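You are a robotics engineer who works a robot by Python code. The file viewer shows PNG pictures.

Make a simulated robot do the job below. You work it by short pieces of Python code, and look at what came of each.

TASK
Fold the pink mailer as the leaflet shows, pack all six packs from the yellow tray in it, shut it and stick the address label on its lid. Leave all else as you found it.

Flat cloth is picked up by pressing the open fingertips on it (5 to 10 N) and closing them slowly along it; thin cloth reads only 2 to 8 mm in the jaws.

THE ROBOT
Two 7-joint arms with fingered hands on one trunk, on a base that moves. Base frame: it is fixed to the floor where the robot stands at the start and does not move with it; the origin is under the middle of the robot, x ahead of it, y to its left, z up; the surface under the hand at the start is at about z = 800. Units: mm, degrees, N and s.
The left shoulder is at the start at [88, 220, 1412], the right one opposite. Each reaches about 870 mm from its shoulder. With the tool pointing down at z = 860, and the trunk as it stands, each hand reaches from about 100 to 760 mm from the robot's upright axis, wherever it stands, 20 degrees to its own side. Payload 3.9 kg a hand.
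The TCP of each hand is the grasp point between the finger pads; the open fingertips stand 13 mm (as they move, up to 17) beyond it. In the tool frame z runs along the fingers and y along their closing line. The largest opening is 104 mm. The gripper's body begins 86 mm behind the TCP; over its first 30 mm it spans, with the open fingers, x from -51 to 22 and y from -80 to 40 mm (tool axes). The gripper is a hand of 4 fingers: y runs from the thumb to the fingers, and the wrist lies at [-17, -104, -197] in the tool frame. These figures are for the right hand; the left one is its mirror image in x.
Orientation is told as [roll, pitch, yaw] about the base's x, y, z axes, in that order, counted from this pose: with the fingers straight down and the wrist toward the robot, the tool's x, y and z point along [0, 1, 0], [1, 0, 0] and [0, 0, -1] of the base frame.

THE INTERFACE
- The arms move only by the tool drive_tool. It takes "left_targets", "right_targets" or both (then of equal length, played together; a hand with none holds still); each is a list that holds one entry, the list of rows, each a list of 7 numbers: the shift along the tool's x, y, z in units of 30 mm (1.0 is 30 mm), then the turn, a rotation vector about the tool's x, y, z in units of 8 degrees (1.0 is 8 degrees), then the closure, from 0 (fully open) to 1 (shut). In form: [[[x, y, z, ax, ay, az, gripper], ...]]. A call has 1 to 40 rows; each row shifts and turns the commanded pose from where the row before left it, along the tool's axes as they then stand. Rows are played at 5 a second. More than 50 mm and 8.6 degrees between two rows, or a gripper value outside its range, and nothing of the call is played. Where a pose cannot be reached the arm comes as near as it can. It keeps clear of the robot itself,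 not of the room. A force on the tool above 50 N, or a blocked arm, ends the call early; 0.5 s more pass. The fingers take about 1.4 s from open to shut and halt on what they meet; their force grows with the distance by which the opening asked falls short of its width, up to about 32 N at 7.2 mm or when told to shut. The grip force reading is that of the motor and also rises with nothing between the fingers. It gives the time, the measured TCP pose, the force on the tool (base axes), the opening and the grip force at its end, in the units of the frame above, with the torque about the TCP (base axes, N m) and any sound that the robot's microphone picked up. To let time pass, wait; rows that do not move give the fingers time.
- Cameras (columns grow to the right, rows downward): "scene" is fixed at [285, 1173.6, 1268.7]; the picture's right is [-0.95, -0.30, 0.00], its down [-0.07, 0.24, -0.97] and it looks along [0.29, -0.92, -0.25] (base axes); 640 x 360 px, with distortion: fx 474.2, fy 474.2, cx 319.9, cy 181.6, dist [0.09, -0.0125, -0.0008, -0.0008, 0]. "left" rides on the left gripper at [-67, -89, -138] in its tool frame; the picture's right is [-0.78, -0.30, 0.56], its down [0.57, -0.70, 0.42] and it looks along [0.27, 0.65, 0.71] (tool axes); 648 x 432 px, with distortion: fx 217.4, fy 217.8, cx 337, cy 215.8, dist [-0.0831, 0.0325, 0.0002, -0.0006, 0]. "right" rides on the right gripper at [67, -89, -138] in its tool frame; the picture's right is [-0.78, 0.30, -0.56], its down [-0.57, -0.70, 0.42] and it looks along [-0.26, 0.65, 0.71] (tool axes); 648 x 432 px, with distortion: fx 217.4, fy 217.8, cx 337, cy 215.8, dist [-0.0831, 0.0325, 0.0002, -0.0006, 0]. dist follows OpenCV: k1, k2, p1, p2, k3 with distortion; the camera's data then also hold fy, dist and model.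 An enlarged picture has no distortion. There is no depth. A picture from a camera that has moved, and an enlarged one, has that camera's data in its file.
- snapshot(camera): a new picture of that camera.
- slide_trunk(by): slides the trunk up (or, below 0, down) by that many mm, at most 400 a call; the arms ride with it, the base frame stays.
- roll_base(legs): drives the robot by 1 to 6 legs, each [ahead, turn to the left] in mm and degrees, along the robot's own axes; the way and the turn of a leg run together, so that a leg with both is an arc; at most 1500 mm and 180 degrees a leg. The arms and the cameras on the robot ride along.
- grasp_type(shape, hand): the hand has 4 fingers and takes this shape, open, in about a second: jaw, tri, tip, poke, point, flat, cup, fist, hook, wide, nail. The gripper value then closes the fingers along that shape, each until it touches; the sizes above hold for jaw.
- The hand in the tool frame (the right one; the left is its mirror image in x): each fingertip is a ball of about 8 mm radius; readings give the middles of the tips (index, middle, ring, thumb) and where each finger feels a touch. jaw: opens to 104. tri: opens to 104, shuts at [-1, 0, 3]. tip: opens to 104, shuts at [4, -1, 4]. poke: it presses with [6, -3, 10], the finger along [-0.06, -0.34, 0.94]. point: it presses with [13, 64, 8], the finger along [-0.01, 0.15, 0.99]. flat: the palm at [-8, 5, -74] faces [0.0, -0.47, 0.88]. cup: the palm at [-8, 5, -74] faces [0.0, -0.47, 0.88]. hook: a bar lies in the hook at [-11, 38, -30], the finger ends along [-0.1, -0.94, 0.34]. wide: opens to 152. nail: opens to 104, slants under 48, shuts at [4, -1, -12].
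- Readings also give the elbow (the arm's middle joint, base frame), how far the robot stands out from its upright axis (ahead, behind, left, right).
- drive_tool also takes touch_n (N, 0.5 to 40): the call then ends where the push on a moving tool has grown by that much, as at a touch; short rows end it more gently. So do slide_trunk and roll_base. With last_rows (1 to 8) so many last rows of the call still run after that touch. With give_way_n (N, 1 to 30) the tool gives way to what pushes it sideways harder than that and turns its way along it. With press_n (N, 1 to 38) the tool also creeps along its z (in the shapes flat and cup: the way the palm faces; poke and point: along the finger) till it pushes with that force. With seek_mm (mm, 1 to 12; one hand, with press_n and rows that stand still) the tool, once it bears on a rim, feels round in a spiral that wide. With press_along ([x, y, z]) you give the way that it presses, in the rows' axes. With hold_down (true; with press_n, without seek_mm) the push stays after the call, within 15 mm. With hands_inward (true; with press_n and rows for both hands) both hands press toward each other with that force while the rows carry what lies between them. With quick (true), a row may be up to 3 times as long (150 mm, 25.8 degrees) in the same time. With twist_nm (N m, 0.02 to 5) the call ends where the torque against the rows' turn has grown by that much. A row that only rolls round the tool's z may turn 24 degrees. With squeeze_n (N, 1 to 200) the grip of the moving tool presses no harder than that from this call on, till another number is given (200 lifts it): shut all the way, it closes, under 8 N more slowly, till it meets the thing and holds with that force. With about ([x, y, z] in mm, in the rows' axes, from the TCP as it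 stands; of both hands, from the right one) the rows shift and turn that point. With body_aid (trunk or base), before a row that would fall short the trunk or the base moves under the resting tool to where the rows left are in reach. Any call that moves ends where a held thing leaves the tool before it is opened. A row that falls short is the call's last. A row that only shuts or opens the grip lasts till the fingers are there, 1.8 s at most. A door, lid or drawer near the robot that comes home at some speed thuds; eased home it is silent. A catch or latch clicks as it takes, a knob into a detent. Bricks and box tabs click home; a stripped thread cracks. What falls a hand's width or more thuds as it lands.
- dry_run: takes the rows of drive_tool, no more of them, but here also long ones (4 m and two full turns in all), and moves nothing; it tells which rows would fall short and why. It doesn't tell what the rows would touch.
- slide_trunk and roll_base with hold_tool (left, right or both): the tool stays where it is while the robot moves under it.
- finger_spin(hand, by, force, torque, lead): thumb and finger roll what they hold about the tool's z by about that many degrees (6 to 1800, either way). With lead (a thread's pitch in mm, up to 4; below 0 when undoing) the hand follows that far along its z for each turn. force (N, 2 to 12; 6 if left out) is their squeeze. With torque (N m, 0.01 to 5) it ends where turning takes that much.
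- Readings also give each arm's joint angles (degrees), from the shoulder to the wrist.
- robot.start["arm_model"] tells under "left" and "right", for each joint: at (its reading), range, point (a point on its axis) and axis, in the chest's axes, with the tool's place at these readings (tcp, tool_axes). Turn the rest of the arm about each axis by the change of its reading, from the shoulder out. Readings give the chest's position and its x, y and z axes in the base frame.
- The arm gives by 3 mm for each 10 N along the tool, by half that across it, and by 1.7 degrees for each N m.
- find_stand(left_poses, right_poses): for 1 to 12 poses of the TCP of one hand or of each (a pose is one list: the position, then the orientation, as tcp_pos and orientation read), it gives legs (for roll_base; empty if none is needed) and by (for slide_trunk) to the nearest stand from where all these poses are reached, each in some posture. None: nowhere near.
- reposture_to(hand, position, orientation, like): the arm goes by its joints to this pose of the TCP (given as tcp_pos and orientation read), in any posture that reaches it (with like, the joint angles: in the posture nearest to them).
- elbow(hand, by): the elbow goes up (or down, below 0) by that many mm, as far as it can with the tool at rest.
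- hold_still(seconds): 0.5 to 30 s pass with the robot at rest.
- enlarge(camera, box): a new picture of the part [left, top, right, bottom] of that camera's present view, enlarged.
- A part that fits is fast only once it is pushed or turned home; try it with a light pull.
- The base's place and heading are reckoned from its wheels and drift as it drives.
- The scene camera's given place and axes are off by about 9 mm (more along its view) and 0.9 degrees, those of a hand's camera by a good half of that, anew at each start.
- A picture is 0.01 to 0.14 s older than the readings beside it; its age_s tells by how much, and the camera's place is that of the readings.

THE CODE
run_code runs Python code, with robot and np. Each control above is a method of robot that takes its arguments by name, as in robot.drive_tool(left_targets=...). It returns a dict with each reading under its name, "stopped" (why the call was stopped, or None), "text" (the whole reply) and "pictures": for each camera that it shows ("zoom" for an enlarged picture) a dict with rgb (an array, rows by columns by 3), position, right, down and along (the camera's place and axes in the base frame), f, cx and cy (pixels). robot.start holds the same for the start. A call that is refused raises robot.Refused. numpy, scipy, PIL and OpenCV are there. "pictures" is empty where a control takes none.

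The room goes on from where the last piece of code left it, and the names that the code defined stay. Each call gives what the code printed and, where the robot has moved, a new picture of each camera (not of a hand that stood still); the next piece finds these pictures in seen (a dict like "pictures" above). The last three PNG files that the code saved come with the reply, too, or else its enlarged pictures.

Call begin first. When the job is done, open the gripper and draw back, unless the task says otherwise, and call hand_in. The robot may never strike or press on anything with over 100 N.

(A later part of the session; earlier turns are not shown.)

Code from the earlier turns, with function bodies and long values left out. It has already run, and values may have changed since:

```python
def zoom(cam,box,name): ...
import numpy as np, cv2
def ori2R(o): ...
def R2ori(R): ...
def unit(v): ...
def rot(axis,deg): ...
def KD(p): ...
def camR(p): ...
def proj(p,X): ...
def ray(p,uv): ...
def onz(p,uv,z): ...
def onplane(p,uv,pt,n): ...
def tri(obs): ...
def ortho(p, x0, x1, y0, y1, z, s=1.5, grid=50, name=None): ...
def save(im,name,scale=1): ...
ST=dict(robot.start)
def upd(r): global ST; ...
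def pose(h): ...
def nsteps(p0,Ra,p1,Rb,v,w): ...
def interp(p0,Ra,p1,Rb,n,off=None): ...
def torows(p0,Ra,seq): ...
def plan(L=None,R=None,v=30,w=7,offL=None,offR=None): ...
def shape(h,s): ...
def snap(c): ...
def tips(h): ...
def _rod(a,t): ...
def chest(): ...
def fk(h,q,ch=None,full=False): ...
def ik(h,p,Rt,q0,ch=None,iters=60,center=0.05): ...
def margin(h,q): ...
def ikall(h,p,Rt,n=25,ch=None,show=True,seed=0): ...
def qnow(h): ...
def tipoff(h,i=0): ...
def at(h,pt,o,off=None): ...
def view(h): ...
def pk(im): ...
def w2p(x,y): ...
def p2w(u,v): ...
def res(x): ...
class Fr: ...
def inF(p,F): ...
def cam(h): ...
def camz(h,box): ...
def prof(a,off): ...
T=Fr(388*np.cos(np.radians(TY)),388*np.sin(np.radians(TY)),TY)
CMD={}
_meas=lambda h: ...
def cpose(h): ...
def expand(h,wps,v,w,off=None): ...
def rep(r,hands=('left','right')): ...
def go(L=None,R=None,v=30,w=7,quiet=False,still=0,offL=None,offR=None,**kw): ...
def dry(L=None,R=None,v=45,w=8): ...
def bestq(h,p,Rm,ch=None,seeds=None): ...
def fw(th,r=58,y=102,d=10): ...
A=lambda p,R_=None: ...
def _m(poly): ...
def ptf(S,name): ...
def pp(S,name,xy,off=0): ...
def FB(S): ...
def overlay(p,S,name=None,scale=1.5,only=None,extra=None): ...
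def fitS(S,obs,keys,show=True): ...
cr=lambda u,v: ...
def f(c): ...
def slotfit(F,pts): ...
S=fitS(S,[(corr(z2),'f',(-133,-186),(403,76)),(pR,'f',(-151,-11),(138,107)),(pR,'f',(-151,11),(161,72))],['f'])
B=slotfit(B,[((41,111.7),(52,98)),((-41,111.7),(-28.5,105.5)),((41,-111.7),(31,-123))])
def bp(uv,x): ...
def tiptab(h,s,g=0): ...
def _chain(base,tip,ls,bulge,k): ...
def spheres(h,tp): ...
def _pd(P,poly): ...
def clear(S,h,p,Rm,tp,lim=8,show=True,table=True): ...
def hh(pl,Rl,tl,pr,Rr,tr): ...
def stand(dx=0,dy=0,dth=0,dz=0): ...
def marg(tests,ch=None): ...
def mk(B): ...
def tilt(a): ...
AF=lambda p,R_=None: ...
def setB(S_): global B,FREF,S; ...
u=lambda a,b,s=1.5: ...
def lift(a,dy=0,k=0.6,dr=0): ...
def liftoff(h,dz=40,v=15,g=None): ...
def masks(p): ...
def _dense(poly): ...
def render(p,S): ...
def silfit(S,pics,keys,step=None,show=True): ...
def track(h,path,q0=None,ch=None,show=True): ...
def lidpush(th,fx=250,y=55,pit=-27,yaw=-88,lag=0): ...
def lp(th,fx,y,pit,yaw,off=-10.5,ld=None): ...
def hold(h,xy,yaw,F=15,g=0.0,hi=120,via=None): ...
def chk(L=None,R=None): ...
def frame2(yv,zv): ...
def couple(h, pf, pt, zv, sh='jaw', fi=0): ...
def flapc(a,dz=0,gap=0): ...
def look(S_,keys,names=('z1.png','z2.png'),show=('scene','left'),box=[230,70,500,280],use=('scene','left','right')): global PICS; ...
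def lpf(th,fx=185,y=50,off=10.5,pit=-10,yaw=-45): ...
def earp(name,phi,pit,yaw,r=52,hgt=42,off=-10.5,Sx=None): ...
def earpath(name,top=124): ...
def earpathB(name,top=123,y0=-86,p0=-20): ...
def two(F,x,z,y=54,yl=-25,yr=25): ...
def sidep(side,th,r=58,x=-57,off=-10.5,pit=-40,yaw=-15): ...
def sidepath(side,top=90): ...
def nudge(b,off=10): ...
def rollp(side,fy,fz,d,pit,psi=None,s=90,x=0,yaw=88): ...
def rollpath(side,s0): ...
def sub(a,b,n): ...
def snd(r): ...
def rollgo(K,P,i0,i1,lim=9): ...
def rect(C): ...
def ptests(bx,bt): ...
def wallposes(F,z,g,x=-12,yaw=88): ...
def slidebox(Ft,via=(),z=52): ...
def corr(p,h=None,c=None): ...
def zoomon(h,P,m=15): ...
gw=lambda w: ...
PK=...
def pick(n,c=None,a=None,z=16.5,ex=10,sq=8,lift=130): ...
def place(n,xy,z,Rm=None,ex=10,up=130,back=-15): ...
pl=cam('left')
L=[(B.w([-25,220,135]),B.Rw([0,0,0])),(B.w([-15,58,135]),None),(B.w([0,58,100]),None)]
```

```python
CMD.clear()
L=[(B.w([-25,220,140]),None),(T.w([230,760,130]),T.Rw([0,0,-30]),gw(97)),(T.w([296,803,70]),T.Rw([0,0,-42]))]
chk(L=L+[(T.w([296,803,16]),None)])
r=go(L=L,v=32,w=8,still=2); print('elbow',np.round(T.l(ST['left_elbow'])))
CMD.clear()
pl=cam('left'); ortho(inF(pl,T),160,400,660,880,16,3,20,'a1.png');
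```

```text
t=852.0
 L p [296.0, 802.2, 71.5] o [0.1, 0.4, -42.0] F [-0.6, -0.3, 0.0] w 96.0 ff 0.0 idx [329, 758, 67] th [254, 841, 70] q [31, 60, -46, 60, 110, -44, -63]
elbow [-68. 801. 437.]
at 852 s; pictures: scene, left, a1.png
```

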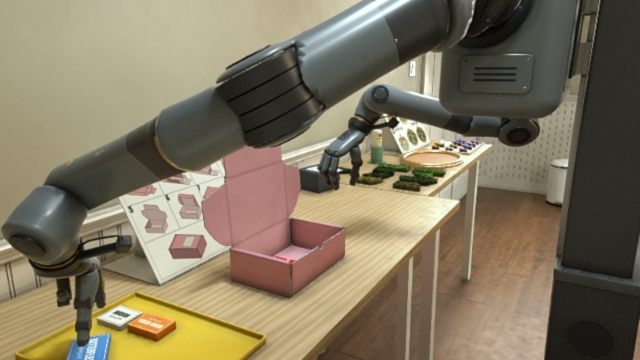

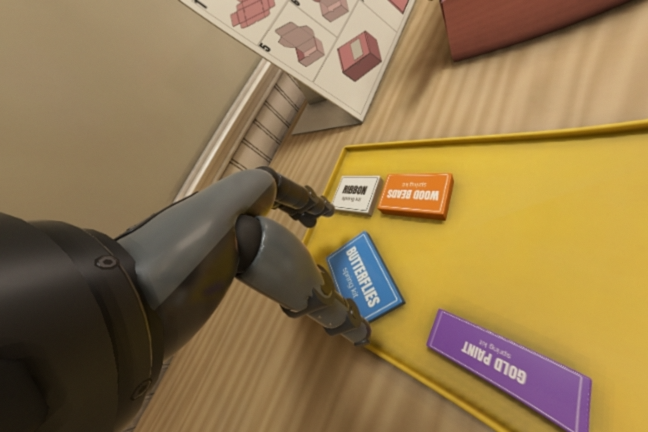

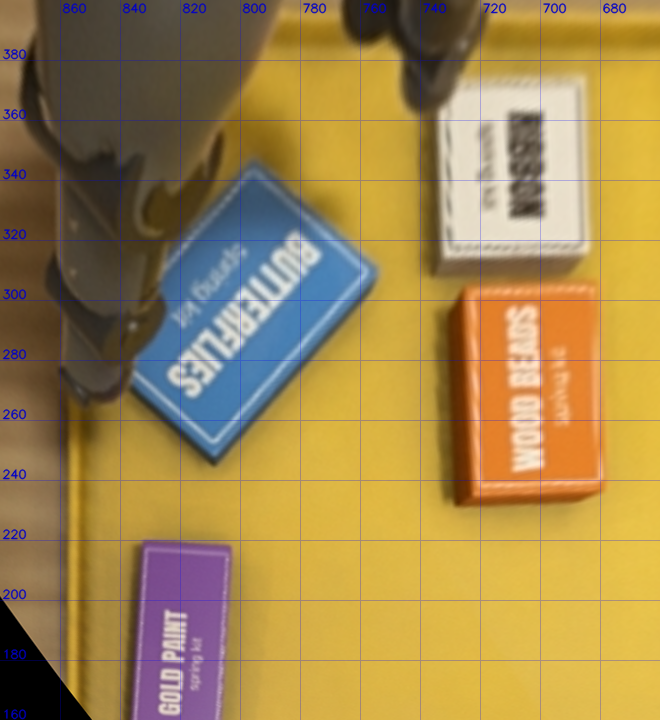

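```python
r=pick('blue',c=(298,802),a=-42,ex=13)
L=[(T.w([220,720,135]),T.Rw([0,0,-25])),(B.w([-25,220,135]),B.Rw([0,0,0])),(B.w([-15,-54,135]),None),(B.w([-3,-54,100]),None)]
chk(L=L+[(B.w([-3,-54,16]),None)])
p,Rm=pose('right'); print(hh(B.w([-3,-54,100]),B.Rw([0,0,0]),tiptab('left','tri',.2),p,Rm,ST['right_fingertips']),hh(B.w([-3,-54,16]),B.Rw([0,0,0]),tiptab('left','tri',.2),p,Rm,ST['right_fingertips']))
r=go(L=L,v=28,still=2); CMD.clear()
save(cam('right'),'a1.png',1.5)
```

```text
t=854.8
 L p [299.0, 801.3, 15.6] o [-0.1, -0.4, -41.9] F [-0.2, 1.1, 2.8] w 95.3 ff 0.1 idx [332, 757, 11] th [256, 839, 13] q [35, 47, -41, 38, 110, -48, -77]
  * left_touch: [-, [10.9, 58.3, 12.2], -, -]
t=855.9
 L p [300.8, 799.7, 17.4] o [-0.1, -0.5, -41.9] F [1.0, 0.0, 3.1] w 88.8 ff 0.1 idx [331, 756, 13] th [258, 837, 15] q [35, 47, -41, 38, 110, -48, -77]
  * left_touch: [-, [10.7, 46.2, 13.3], -, -]
  !! left off by 3.7 mm 0.5 deg [ 2.8 -2.3  0.9]
tips [[331.2, 756.5, 13.0], [342.4, 777.3, 13.6], [314.7, 827.9, 71.6], [258.2, 837.4, 15.0]]
t=858.4
 L p [298.6, 801.9, 128.0] o [-0.1, 0.0, -41.9] F [-0.1, 0.2, -0.5] w 86.3 ff 8.1 idx [328, 761, 122] th [262, 837, 124] q [32, 70, -47, 71, 112, -44, -56]
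  * left_touch: [-, [11.6, 39.3, 4.3], -, [0.1, -44.7, 1.6]]
(59, 'cam', 'idx0') (62, 'cam', 'idx2')
t=863.6
 L p [195.8, 312.3, 100.5] o [-0.3, -0.3, -0.3] F [-0.3, -0.1, 0.3] w 86.0 ff 7.5 idx [244, 301, 94] th [145, 314, 97] q [22, 18, -66, 97, -9, -76, 75]
  * left_touch: [-, [10.1, 39.9, 4.3], -, [0.7, -45.0, 1.2]]
at 864 s; pictures: scene, left, a1.png
```

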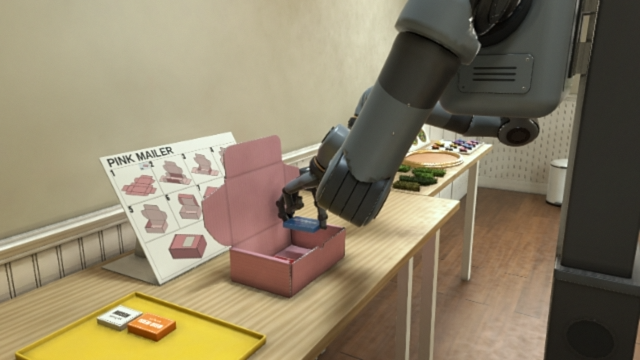

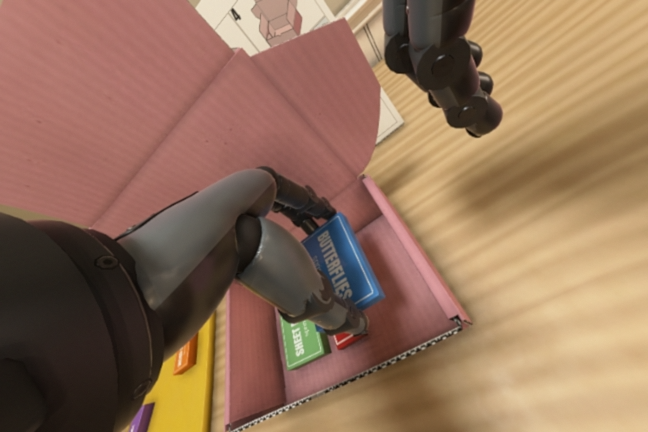

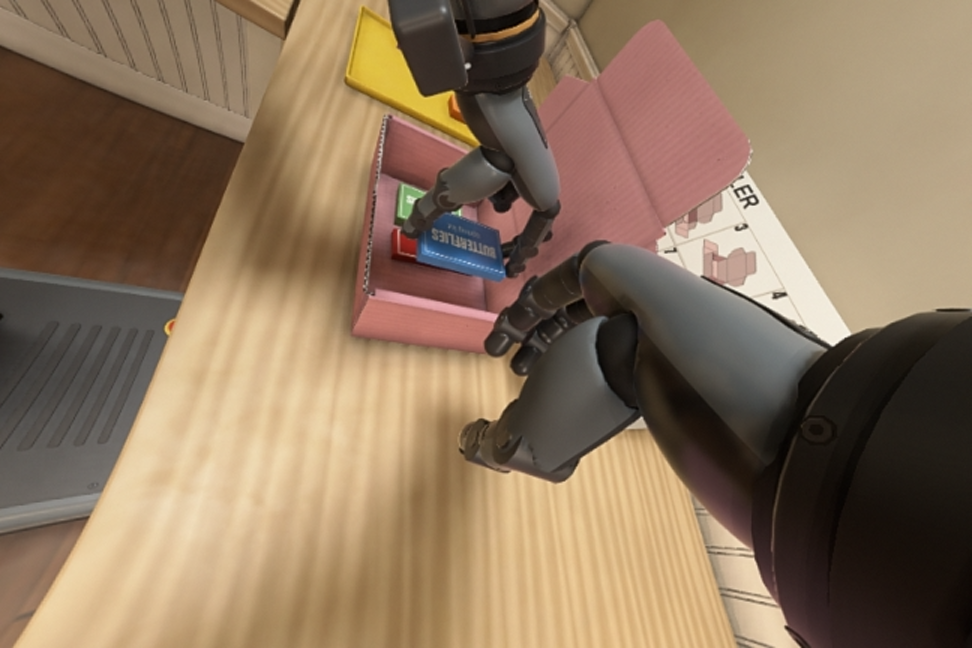

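```python
ortho(inF(cam('left'),B),-70,70,-120,20,100,3.5,20,'a2.png')
r=place('blue',(-2,-55),17,ex=13)
save(cam('right'),'a1.png',1.5)
ortho(inF(cam('left'),B),-100,100,-130,130,16,2.5,20,'a3.png');
```

```text
down at [ -0.2 -56.   15.1] stopped in row 8 (left hand): the force on the tool changed  [0.2, 0.6, 0.8]
t=875.4
 L p [181.7, 312.2, 131.8] o [-0.4, -0.4, -0.3] F [-0.8, -0.5, 0.6] w 92.7 ff 0.0 idx [235, 300, 127] th [126, 312, 130] q [20, 18, -65, 103, -10, -82, 73]
at 875 s; pictures: scene, left, a2.png, a1.png, a3.png
```

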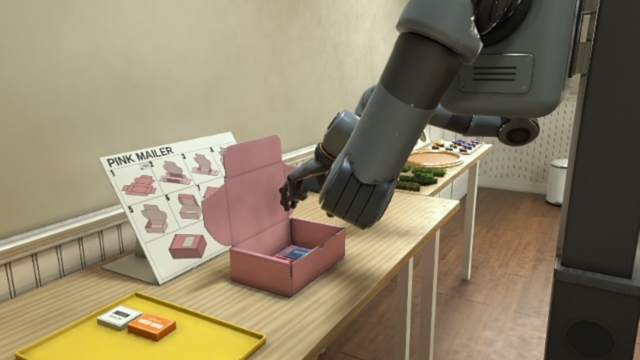

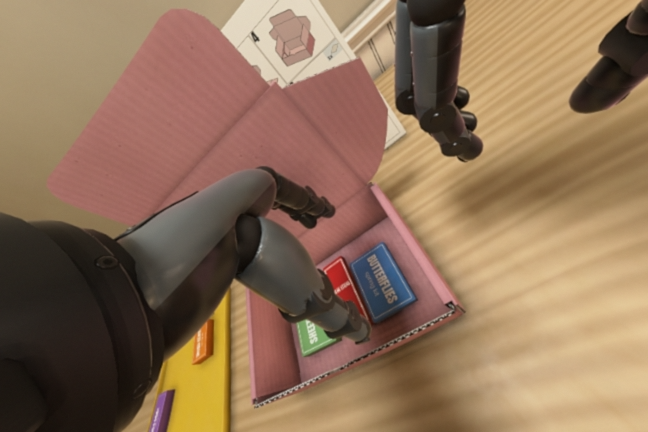

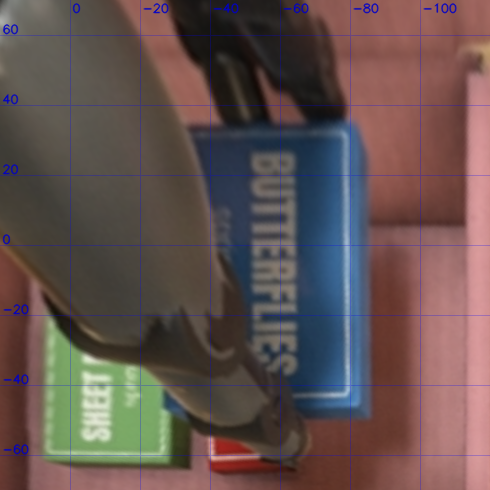

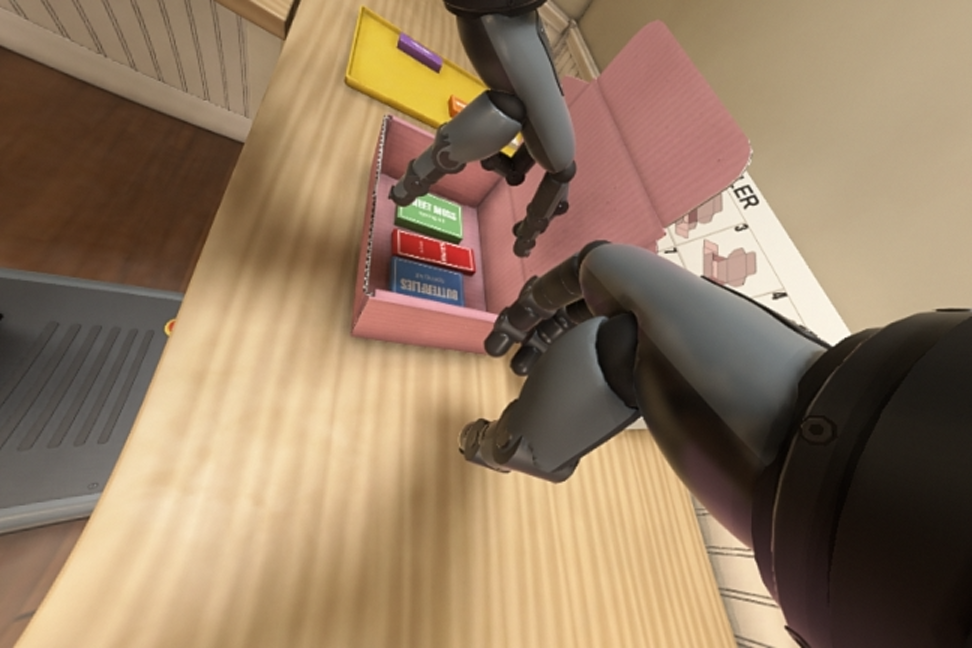

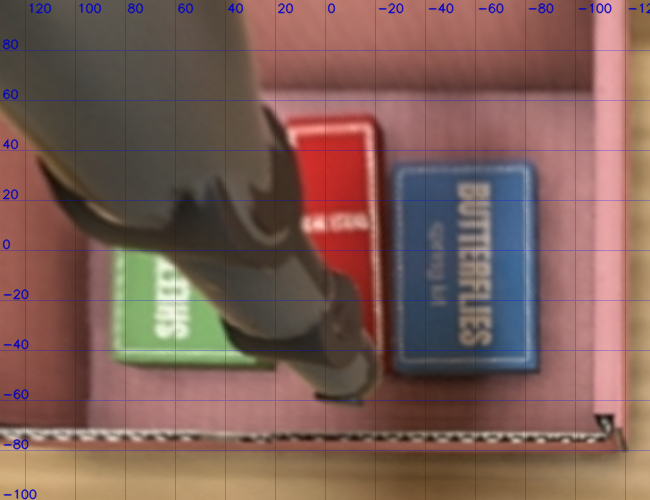

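```python
def pick(n,c=None,a=None,z=17.5,ex=10,sq=8,lift=130):
    k=PK[n]; c=c or k['c']; a=k['a'] if a is None else a
    Rm=T.Rw([0,0,a]); g=gw(k['w']+ex)
    r=go(L=[(T.w([*c,45]),Rm,g)],v=20,still=2,quiet=True)
    if r['stopped']: raise Exception('stop')
    CMD.clear()
    r=go(L=[(T.w([*c,z]),Rm)],v=5,touch_n=3,still=1)
    if r['stopped']: raise Exception('touch on the way down')
    r=go(L=[(None,None,1.0)],still=3,squeeze_n=sq)
    if ST['left_finger_force']<sq*0.6 or abs(ST['left_width']-k['w'])>8: raise Exception('grip?')
    r=go(L=[(T.w([*c,z+16]),None)],v=8,quiet=True)
    r=go(L=[(T.w([*c,lift]),None)],v=25,still=3)
    return r
CMD.clear()
L=[(B.w([-25,220,140]),None),(T.w([179.5,820,130]),T.Rw([0,0,-3]),gw(93)),(T.w([179.5,820,60]),None)]
chk(L=L+[(T.w([179.5,820,16]),None)])
r=go(L=L,v=32,w=8,still=2); print('elbow',np.round(T.l(ST['left_elbow'])))
CMD.clear()
pl=cam('left'); ortho(inF(pl,T),100,260,740,880,20,4,10,'a1.png');
```

```text
t=880.0
 L p [178.0, 819.5, 59.7] o [0.3, 0.4, -2.9] F [-0.6, 0.3, 0.1] w 91.4 ff 0.0 idx [227, 806, 54] th [123, 822, 58] q [-6, 75, -39, 96, 31, -16, 45]
elbow [-207.  847.  463.]
at 880 s; pictures: scene, left, a1.png
```

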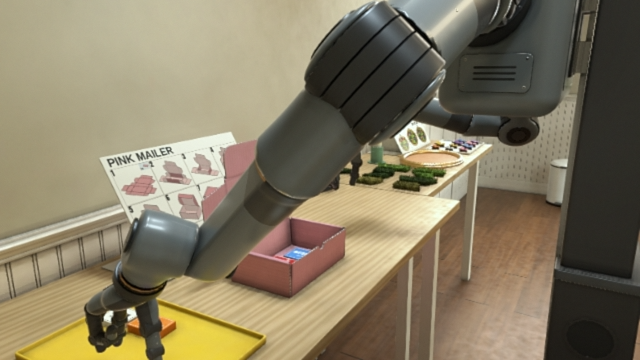

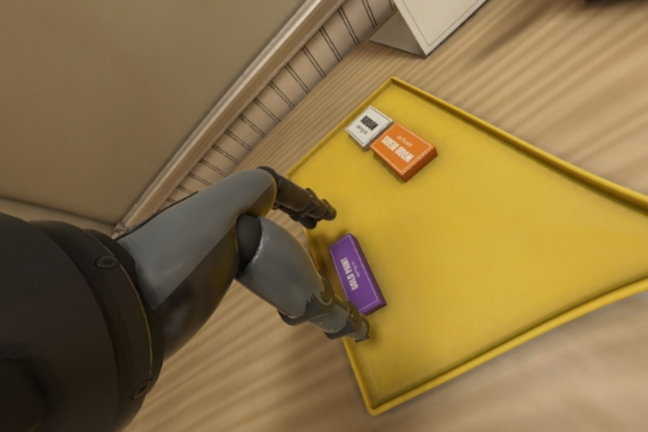

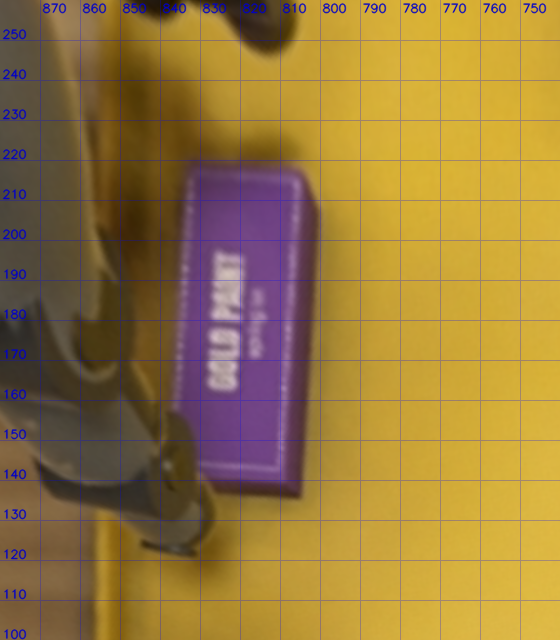

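```python
r=pick('purple',c=(180,821),a=-3.7,z=18.5,ex=14)
L=[(B.w([-25,220,135]),B.Rw([0,0,1.5])),(B.w([-15,1,135]),None),(B.w([0,1,100]),None)]
chk(L=L+[(B.w([0,1,28]),None)])
r=go(L=L,v=28,still=2); CMD.clear()
save(cam('right'),'a1.png',1.5); ortho(inF(cam('left'),B),-70,70,-70,70,102,3.5,20,'a2.png');
```

```text
t=882.4
 L p [181.4, 820.5, 16.9] o [-0.1, -0.2, -3.7] F [0.0, 0.0, 0.0] w 91.4 ff 0.0 idx [230, 806, 11] th [126, 824, 15] q [-2, 68, -43, 87, 31, -12, 40]
t=884.1
 L p [181.1, 820.7, 17.2] o [-0.1, -0.2, -3.7] F [-0.4, -0.3, 0.0] w 75.8 ff 8.2 idx [227, 807, 13] th [136, 824, 14] q [-2, 68, -43, 87, 31, -12, 40]
  * left_touch: [[-10.3, 42.1, 3.6], [11.5, 42.9, 3.8], -, [0.3, -38.4, 3.3]]
t=886.4
 L p [181.0, 819.7, 130.4] o [-0.1, -0.2, -3.7] F [-0.3, -0.2, -0.7] w 75.8 ff 7.7 idx [227, 806, 126] th [136, 823, 127] q [-8, 89, -36, 106, 36, -15, 50]
  * left_touch: [[-10.8, 42.0, 4.1], [11.4, 41.8, 4.5], -, [0.3, -38.0, 3.6]]
t=891.0
 L p [195.6, 367.7, 101.2] o [-0.1, -0.3, 0.9] F [0.7, -0.3, 0.2] w 74.8 ff 7.9 idx [242, 358, 97] th [151, 366, 98] q [17, 25, -62, 103, -9, -74, 72]
  * left_touch: [[-10.6, 41.9, 3.8], [11.4, 42.0, 4.0], -, [-1.1, -37.8, 2.5]]
  !! left off by 2.9 mm 0.5 deg [-2.6 -0.2  1.2]
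at 891 s; pictures: scene, left, a1.png, a2.png
```

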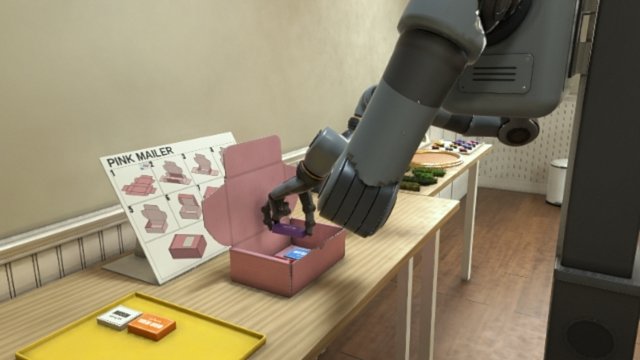

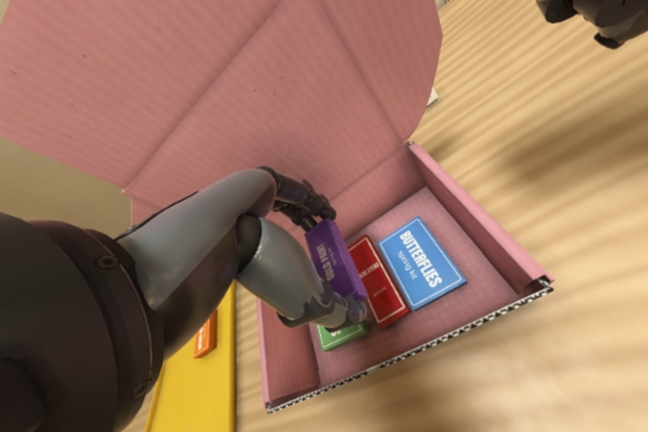

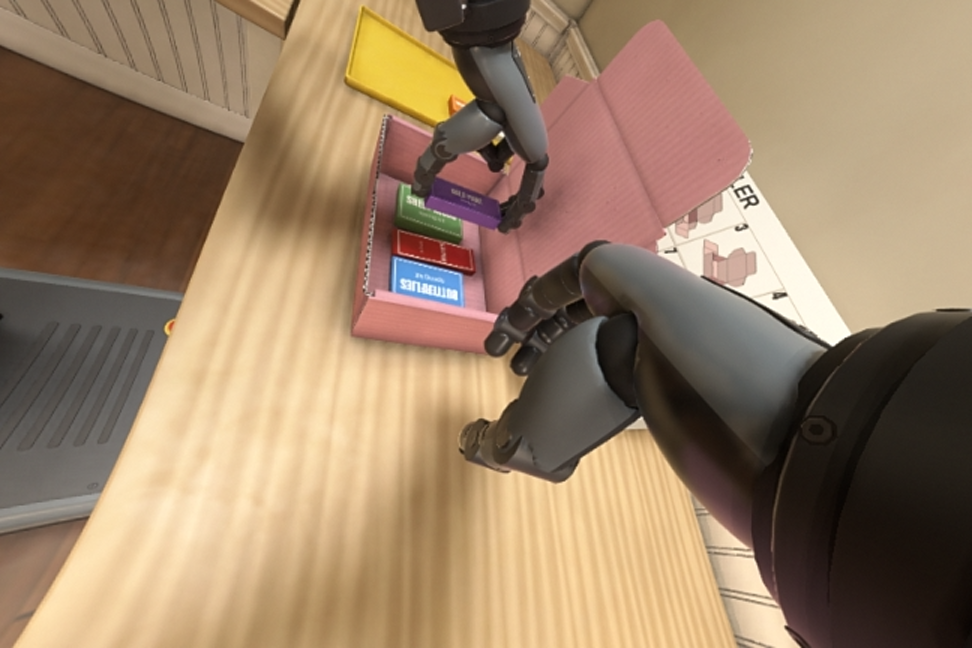

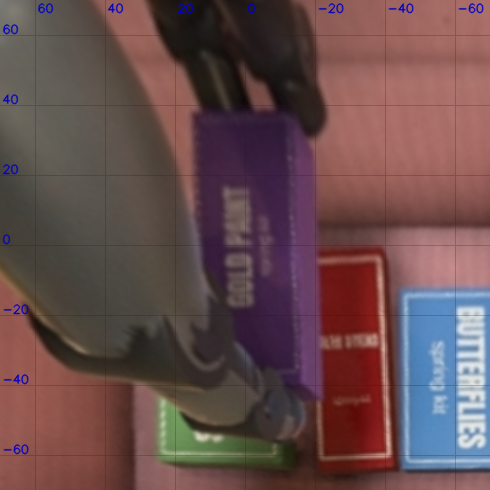

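```python
r=place('purple',(0,0),30,ex=12)
ortho(inF(cam('left'),B),-100,100,-130,130,25,2.5,20,'a3.png'); save(cam('right'),'a2.png',1.5)
CMD.clear()
L=[(B.w([-25,220,140]),None),(T.w([230,705,130]),T.Rw([0,0,-60]),gw(58)),(T.w([264,704,75]),T.Rw([0,0,-88.5]))]
chk(L=L+[(T.w([264,704,16]),None)])
r=go(L=L,v=32,w=8,still=2); print('elbow',np.round(T.l(ST['left_elbow'])))
CMD.clear()
pl=cam('left'); ortho(inF(pl,T),200,400,630,790,21,3.5,10,'a1.png');
```

```text
down at [ 1.7  0.3 28.6] stopped in row 8 (left hand): the force on the tool changed  [-0.6, 1.2, 1.0]
t=898.5
 L p [183.2, 366.6, 130.2] o [-0.0, -0.3, 0.8] F [-0.4, -0.6, -0.4] w 91.3 ff 0.0 idx [236, 355, 126] th [130, 366, 127] q [16, 25, -61, 109, -9, -79, 70]
t=902.9
 L p [262.6, 703.7, 75.8] o [0.2, 0.0, -88.5] F [-0.5, 0.4, 0.5] w 57.7 ff 0.0 idx [254, 667, 72] th [262, 741, 73] q [40, 55, -53, 60, 114, -67, -96]
elbow [-30. 777. 438.]
at 903 s; pictures: scene, left, a3.png, a2.png, a1.png
```

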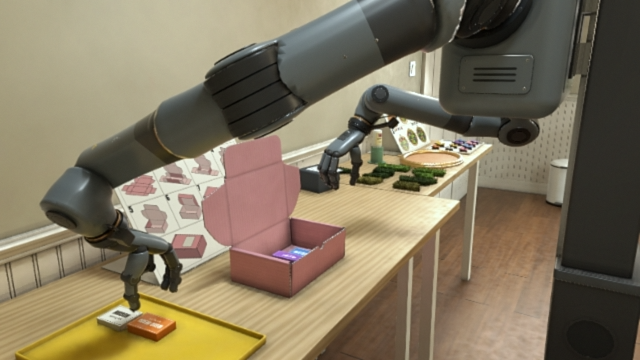

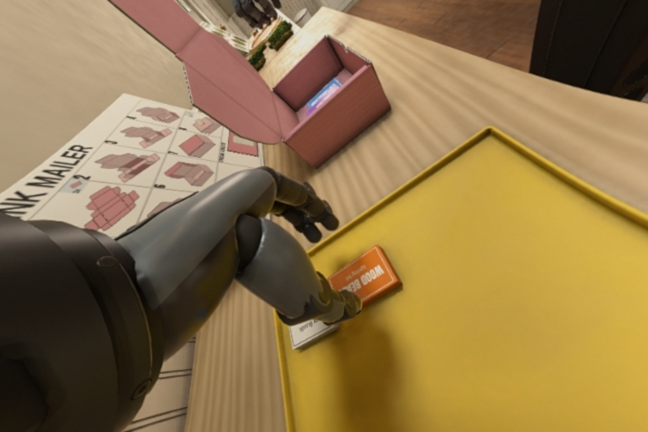

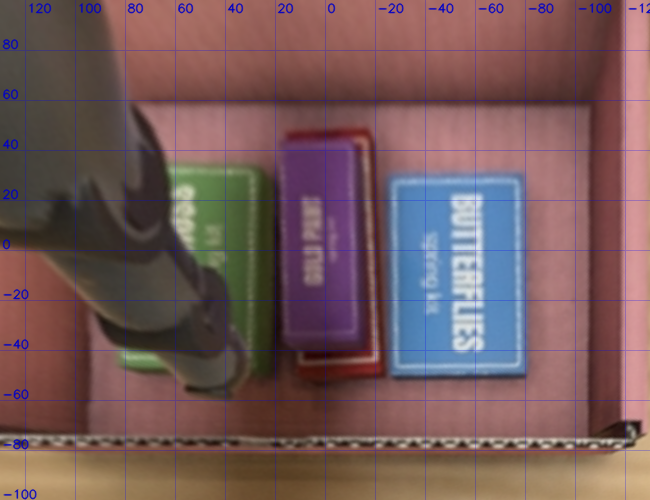

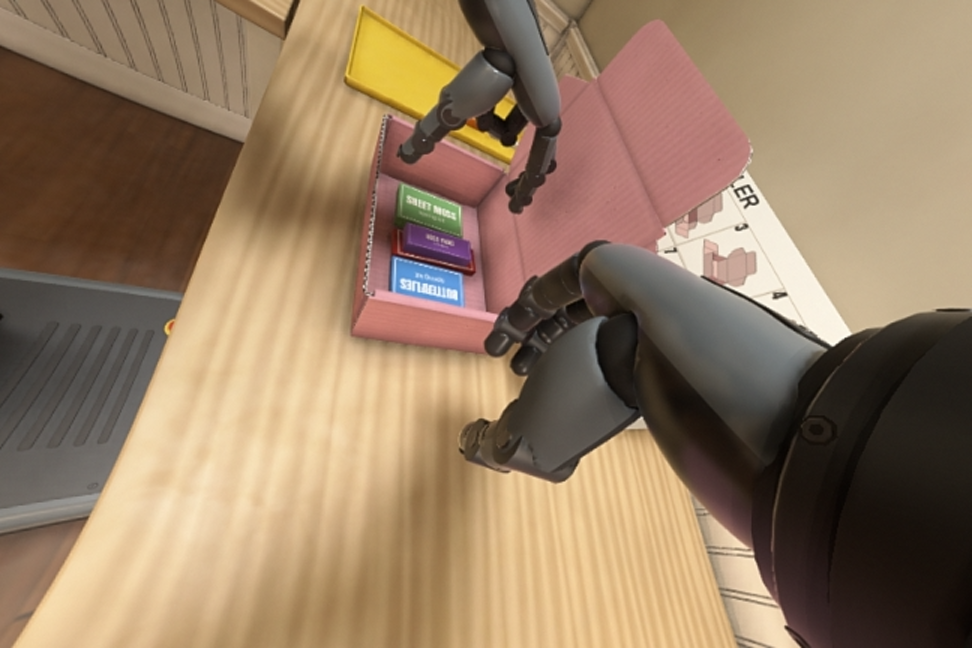

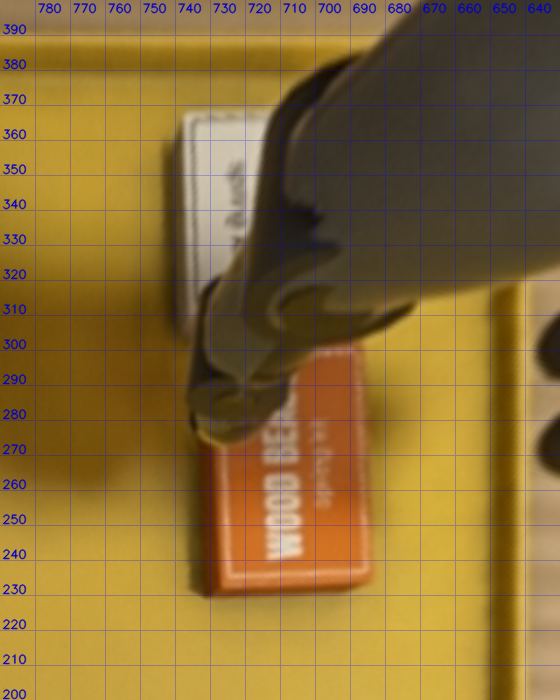

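```python
r=pick('orange',c=(265,705.5),a=-87.5,z=18.5,ex=14)
L=[(T.w([200,680,135]),T.Rw([0,0,-40])),(B.w([-25,220,135]),B.Rw([0,0,0])),(B.w([-15,54,135]),None),(B.w([0,54,100]),None)]
chk(L=L+[(B.w([0,54,32]),None)])
r=go(L=L,v=28,still=2); CMD.clear()
save(cam('right'),'a1.png',1.5); ortho(inF(cam('left'),B),-70,70,-20,120,104,3.5,20,'a2.png');
```

```text
t=906.0
 L p [264.2, 704.9, 19.6] o [-0.4, -0.2, -87.4] F [-0.9, 0.0, 0.1] w 57.7 ff 0.1 idx [256, 669, 16] th [263, 743, 17] q [42, 43, -53, 38, 114, -69, -106]
t=907.9
 L p [264.3, 705.1, 19.3] o [-0.3, -0.3, -87.6] F [-0.5, -0.3, -0.4] w 39.1 ff 8.2 idx [257, 678, 15] th [263, 735, 17] q [42, 43, -53, 38, 114, -69, -106]
  * left_touch: [[-9.3, 21.7, 3.4], [10.7, 20.9, 4.0], -, [-0.8, -24.1, 2.5]]
t=910.3
 L p [265.0, 705.4, 129.7] o [-0.4, -0.2, -87.5] F [-0.8, 0.5, 0.2] w 38.4 ff 8.3 idx [258, 678, 126] th [263, 735, 127] q [40, 63, -53, 70, 117, -68, -89]
  * left_touch: [[-9.4, 20.9, 4.1], [11.2, 21.0, 4.0], -, [0.0, -23.8, 2.9]]
t=915.0
 L p [198.4, 422.2, 101.9] o [-0.1, 0.4, -0.1] F [0.4, 0.1, -0.9] w 38.3 ff 7.4 idx [226, 414, 97] th [168, 422, 100] q [17, 36, -61, 109, -3, -70, 73]
  * left_touch: [[-9.4, 20.4, 3.7], [11.8, 20.7, 4.2], -, [0.0, -24.4, 3.4]]
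at 915 s; pictures: scene, left, a1.png, a2.png
```

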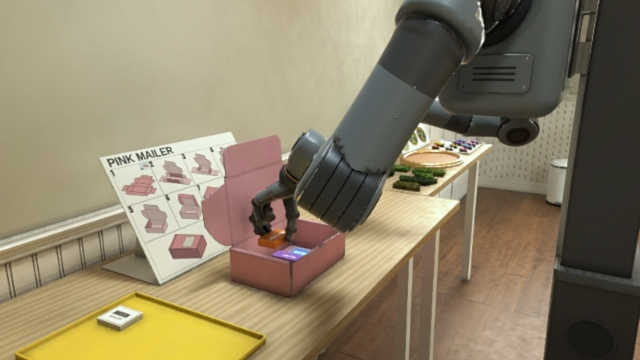

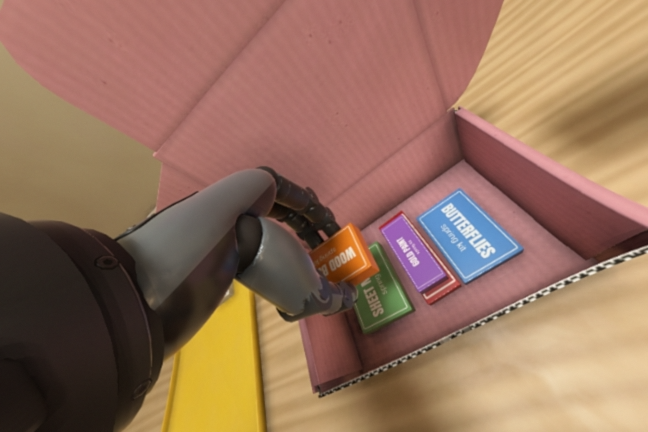

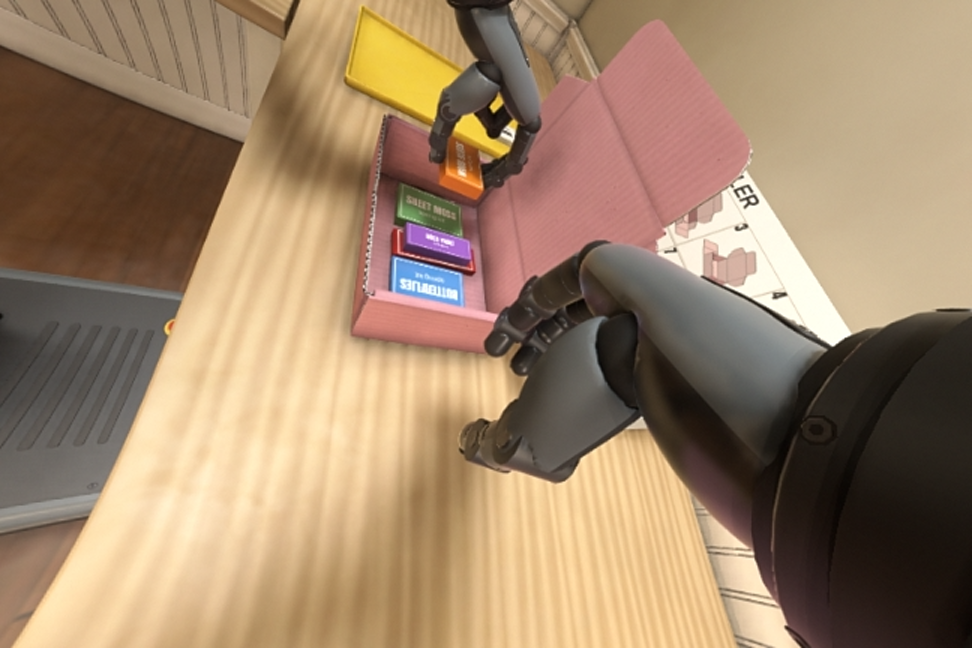

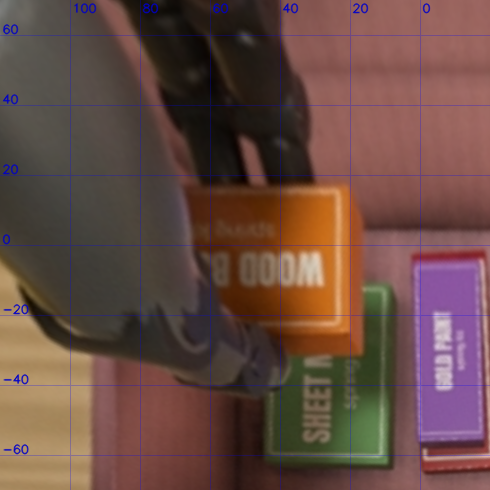

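```python
r=place('orange',(1,57),35,ex=12)
ortho(inF(cam('left'),B),-100,100,-130,130,35,2.5,20,'a3.png'); save(cam('right'),'a2.png',1.5)
CMD.clear()
L=[(B.w([-25,220,140]),None),(T.w([230,690,130]),T.Rw([0,0,0]),gw(72)),(T.w([343,712,70]),T.Rw([0,0,1]))]
chk(L=L+[(T.w([343,712,16]),None)])
r=go(L=L,v=32,w=8,still=2); print('elbow',np.round(T.l(ST['left_elbow'])))
CMD.clear()
pl=cam('left'); ortho(inF(pl,T),270,420,630,790,17,4,10,'a1.png');
```

```text
down at [ 2.6 55.7 34.1] stopped in row 8 (left hand): the force on the tool changed  [0.1, 0.2, 0.9]
t=922.3
 L p [183.2, 422.6, 130.5] o [-0.2, 0.4, -0.2] F [-0.2, 0.1, 1.1] w 56.0 ff 0.0 idx [219, 412, 126] th [146, 423, 128] q [16, 38, -60, 116, -3, -75, 72]
  !! left off by 2.9 mm 0.1 deg [-2.8 -0.1  0.5]
t=926.2
 L p [345.1, 711.2, 70.2] o [0.0, -0.1, 1.2] F [0.8, -0.1, -0.3] w 72.5 ff 0.1 idx [388, 702, 67] th [300, 710, 67] q [26, 54, -51, 78, 33, -34, 45]
elbow [-81. 783. 400.]
at 926 s; pictures: scene, left, a3.png, a2.png, a1.png
```

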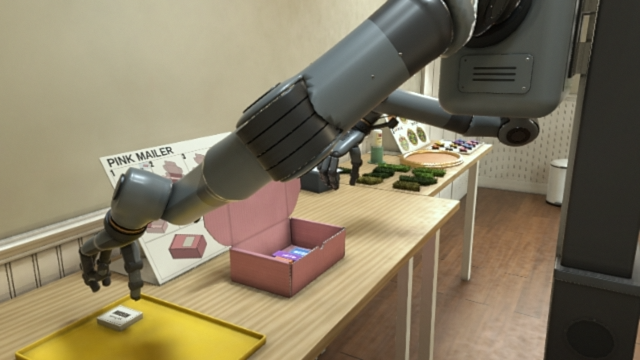

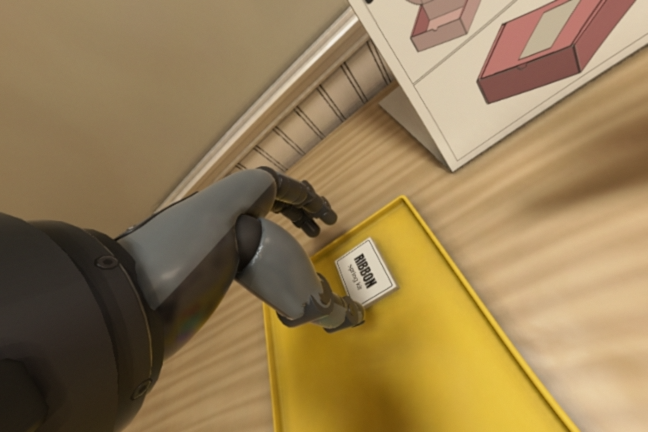

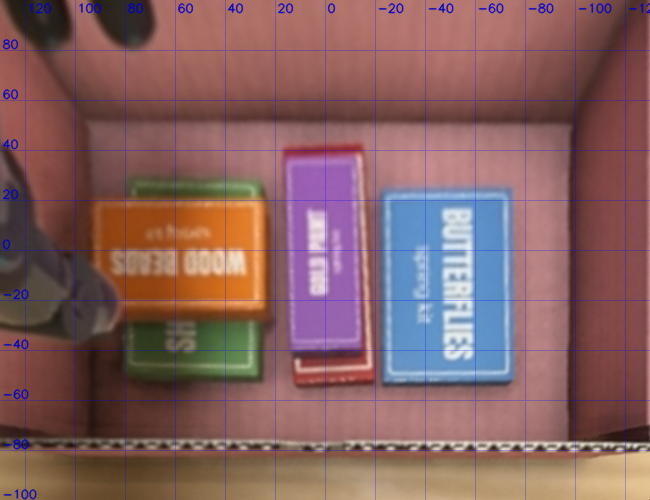

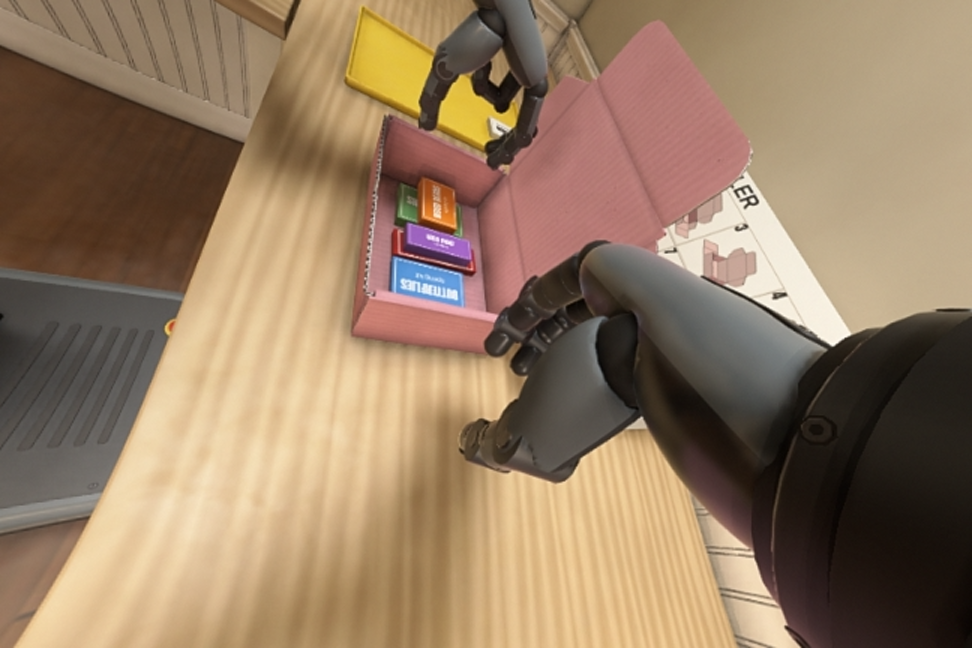

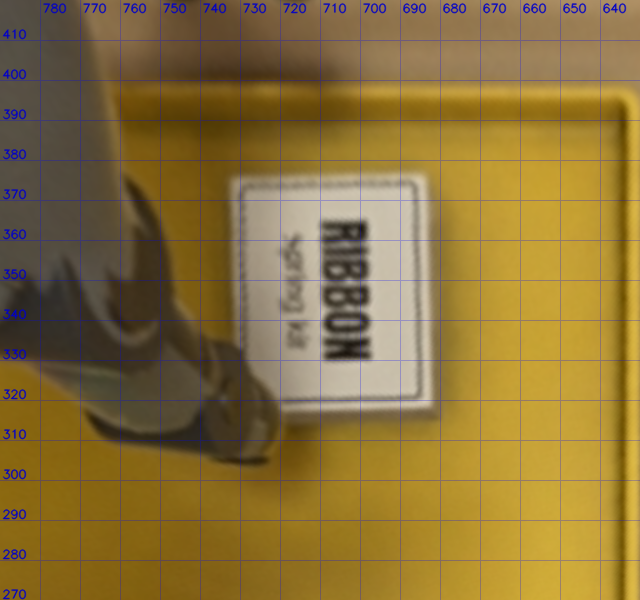

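```python
r=pick('white',c=(344,708),a=1,z=18,ex=12)
L=[(T.w([200,690,135]),None),(B.w([-25,220,135]),B.Rw([0,0,0])),(B.w([-15,-53,135]),None),(B.w([-2,-53,100]),None)]
chk(L=L+[(B.w([-2,-53,28]),None)])
r=go(L=L,v=28,still=2); CMD.clear()
save(cam('right'),'a1.png',1.5); ortho(inF(cam('left'),B),-70,70,-120,20,100,3.5,20,'a2.png');
```

```text
t=928.6
 L p [342.7, 707.7, 17.6] o [0.0, 0.1, 0.5] F [-0.1, 0.6, 0.0] w 70.3 ff 0.1 idx [386, 698, 14] th [300, 707, 14] q [26, 46, -53, 66, 31, -28, 43]
t=930.3
 L p [342.8, 708.0, 18.0] o [0.0, 0.0, 0.7] F [0.4, -0.4, -0.5] w 55.0 ff 7.4 idx [378, 699, 14] th [305, 709, 14] q [26, 46, -53, 66, 31, -28, 43]
  * left_touch: [[-9.9, 29.7, 3.9], [11.3, 29.1, 3.7], -, [1.2, -30.2, 2.8]]
t=933.0
 L p [345.8, 707.8, 130.6] o [0.0, 0.0, 0.7] F [-0.1, 0.4, 0.2] w 55.1 ff 8.5 idx [382, 698, 126] th [310, 707, 128] q [26, 61, -49, 89, 37, -40, 45]
  * left_touch: [[-9.5, 29.3, 4.1], [11.0, 29.4, 3.8], -, [0.3, -29.8, 2.5]]
t=937.9
 L p [194.5, 314.9, 100.3] o [-0.1, -0.1, -0.7] F [0.2, -0.6, -0.3] w 54.8 ff 8.8 idx [231, 304, 96] th [159, 315, 97] q [24, 20, -68, 98, -7, -77, 77]
  * left_touch: [[-9.5, 29.6, 4.1], [11.3, 28.6, 4.0], -, [-0.2, -30.6, 3.2]]
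at 938 s; pictures: scene, left, a1.png, a2.png
```

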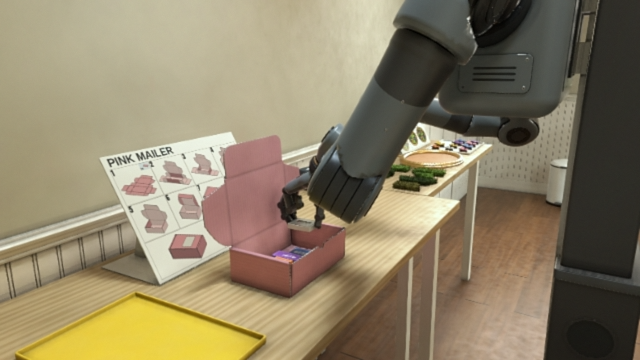

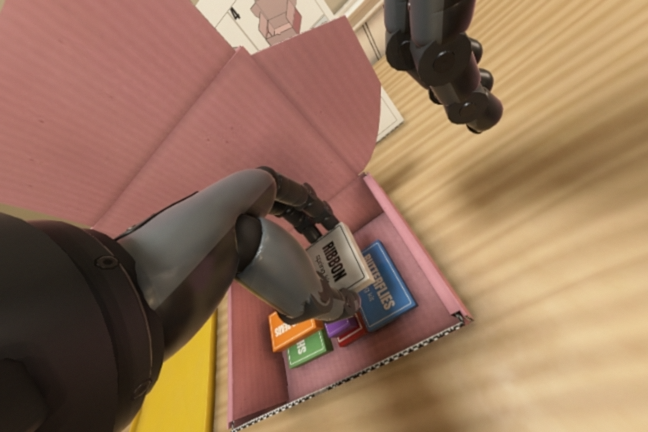

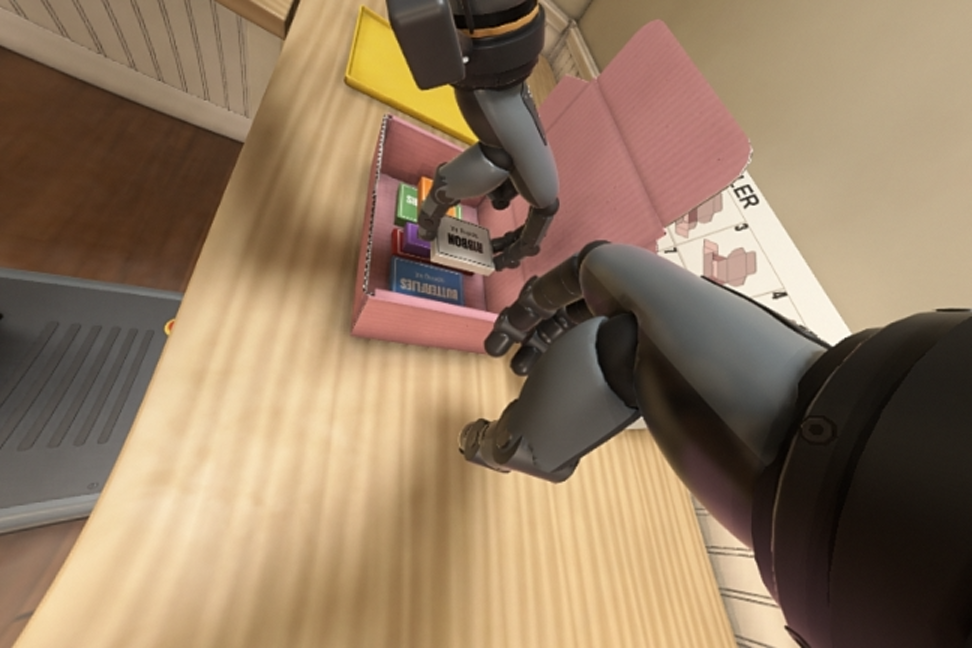

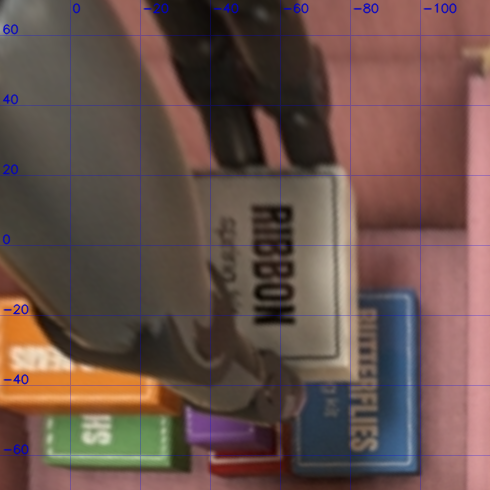

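```python
r=place('white',(0,-52),30,ex=12)
CMD.clear()
L=[(B.w([-25,70,150]),None)]
chk(L=L); r=go(L=L,v=28,still=2,squeeze_n=200)
ortho(inF(cam('left'),B),-100,100,-130,130,28,2.5,20,'a3.png'); save(cam('right'),'a2.png',1.5)
save(camz('scene',[95,125,260,290]),'a1.png',1.5)
```

```text
down at [ -0.7 -54.2  28.8] stopped in row 8 (left hand): the force on the tool changed  [0.1, 0.8, 1.1]
t=945.3
 L p [182.2, 315.1, 130.2] o [0.3, 0.2, -0.6] F [-0.1, -0.2, 0.7] w 70.1 ff 0.0 idx [225, 304, 126] th [138, 315, 128] q [23, 20, -67, 104, -7, -82, 75]
t=947.0
 L p [175.2, 436.9, 149.6] o [0.3, 0.2, -0.6] F [0.3, 0.5, 0.5] w 70.1 ff 0.1 idx [218, 426, 145] th [131, 437, 147] q [14, 41, -58, 121, -2, -77, 70]
at 947 s; pictures: scene, left, a3.png, a2.png, a1.png
```

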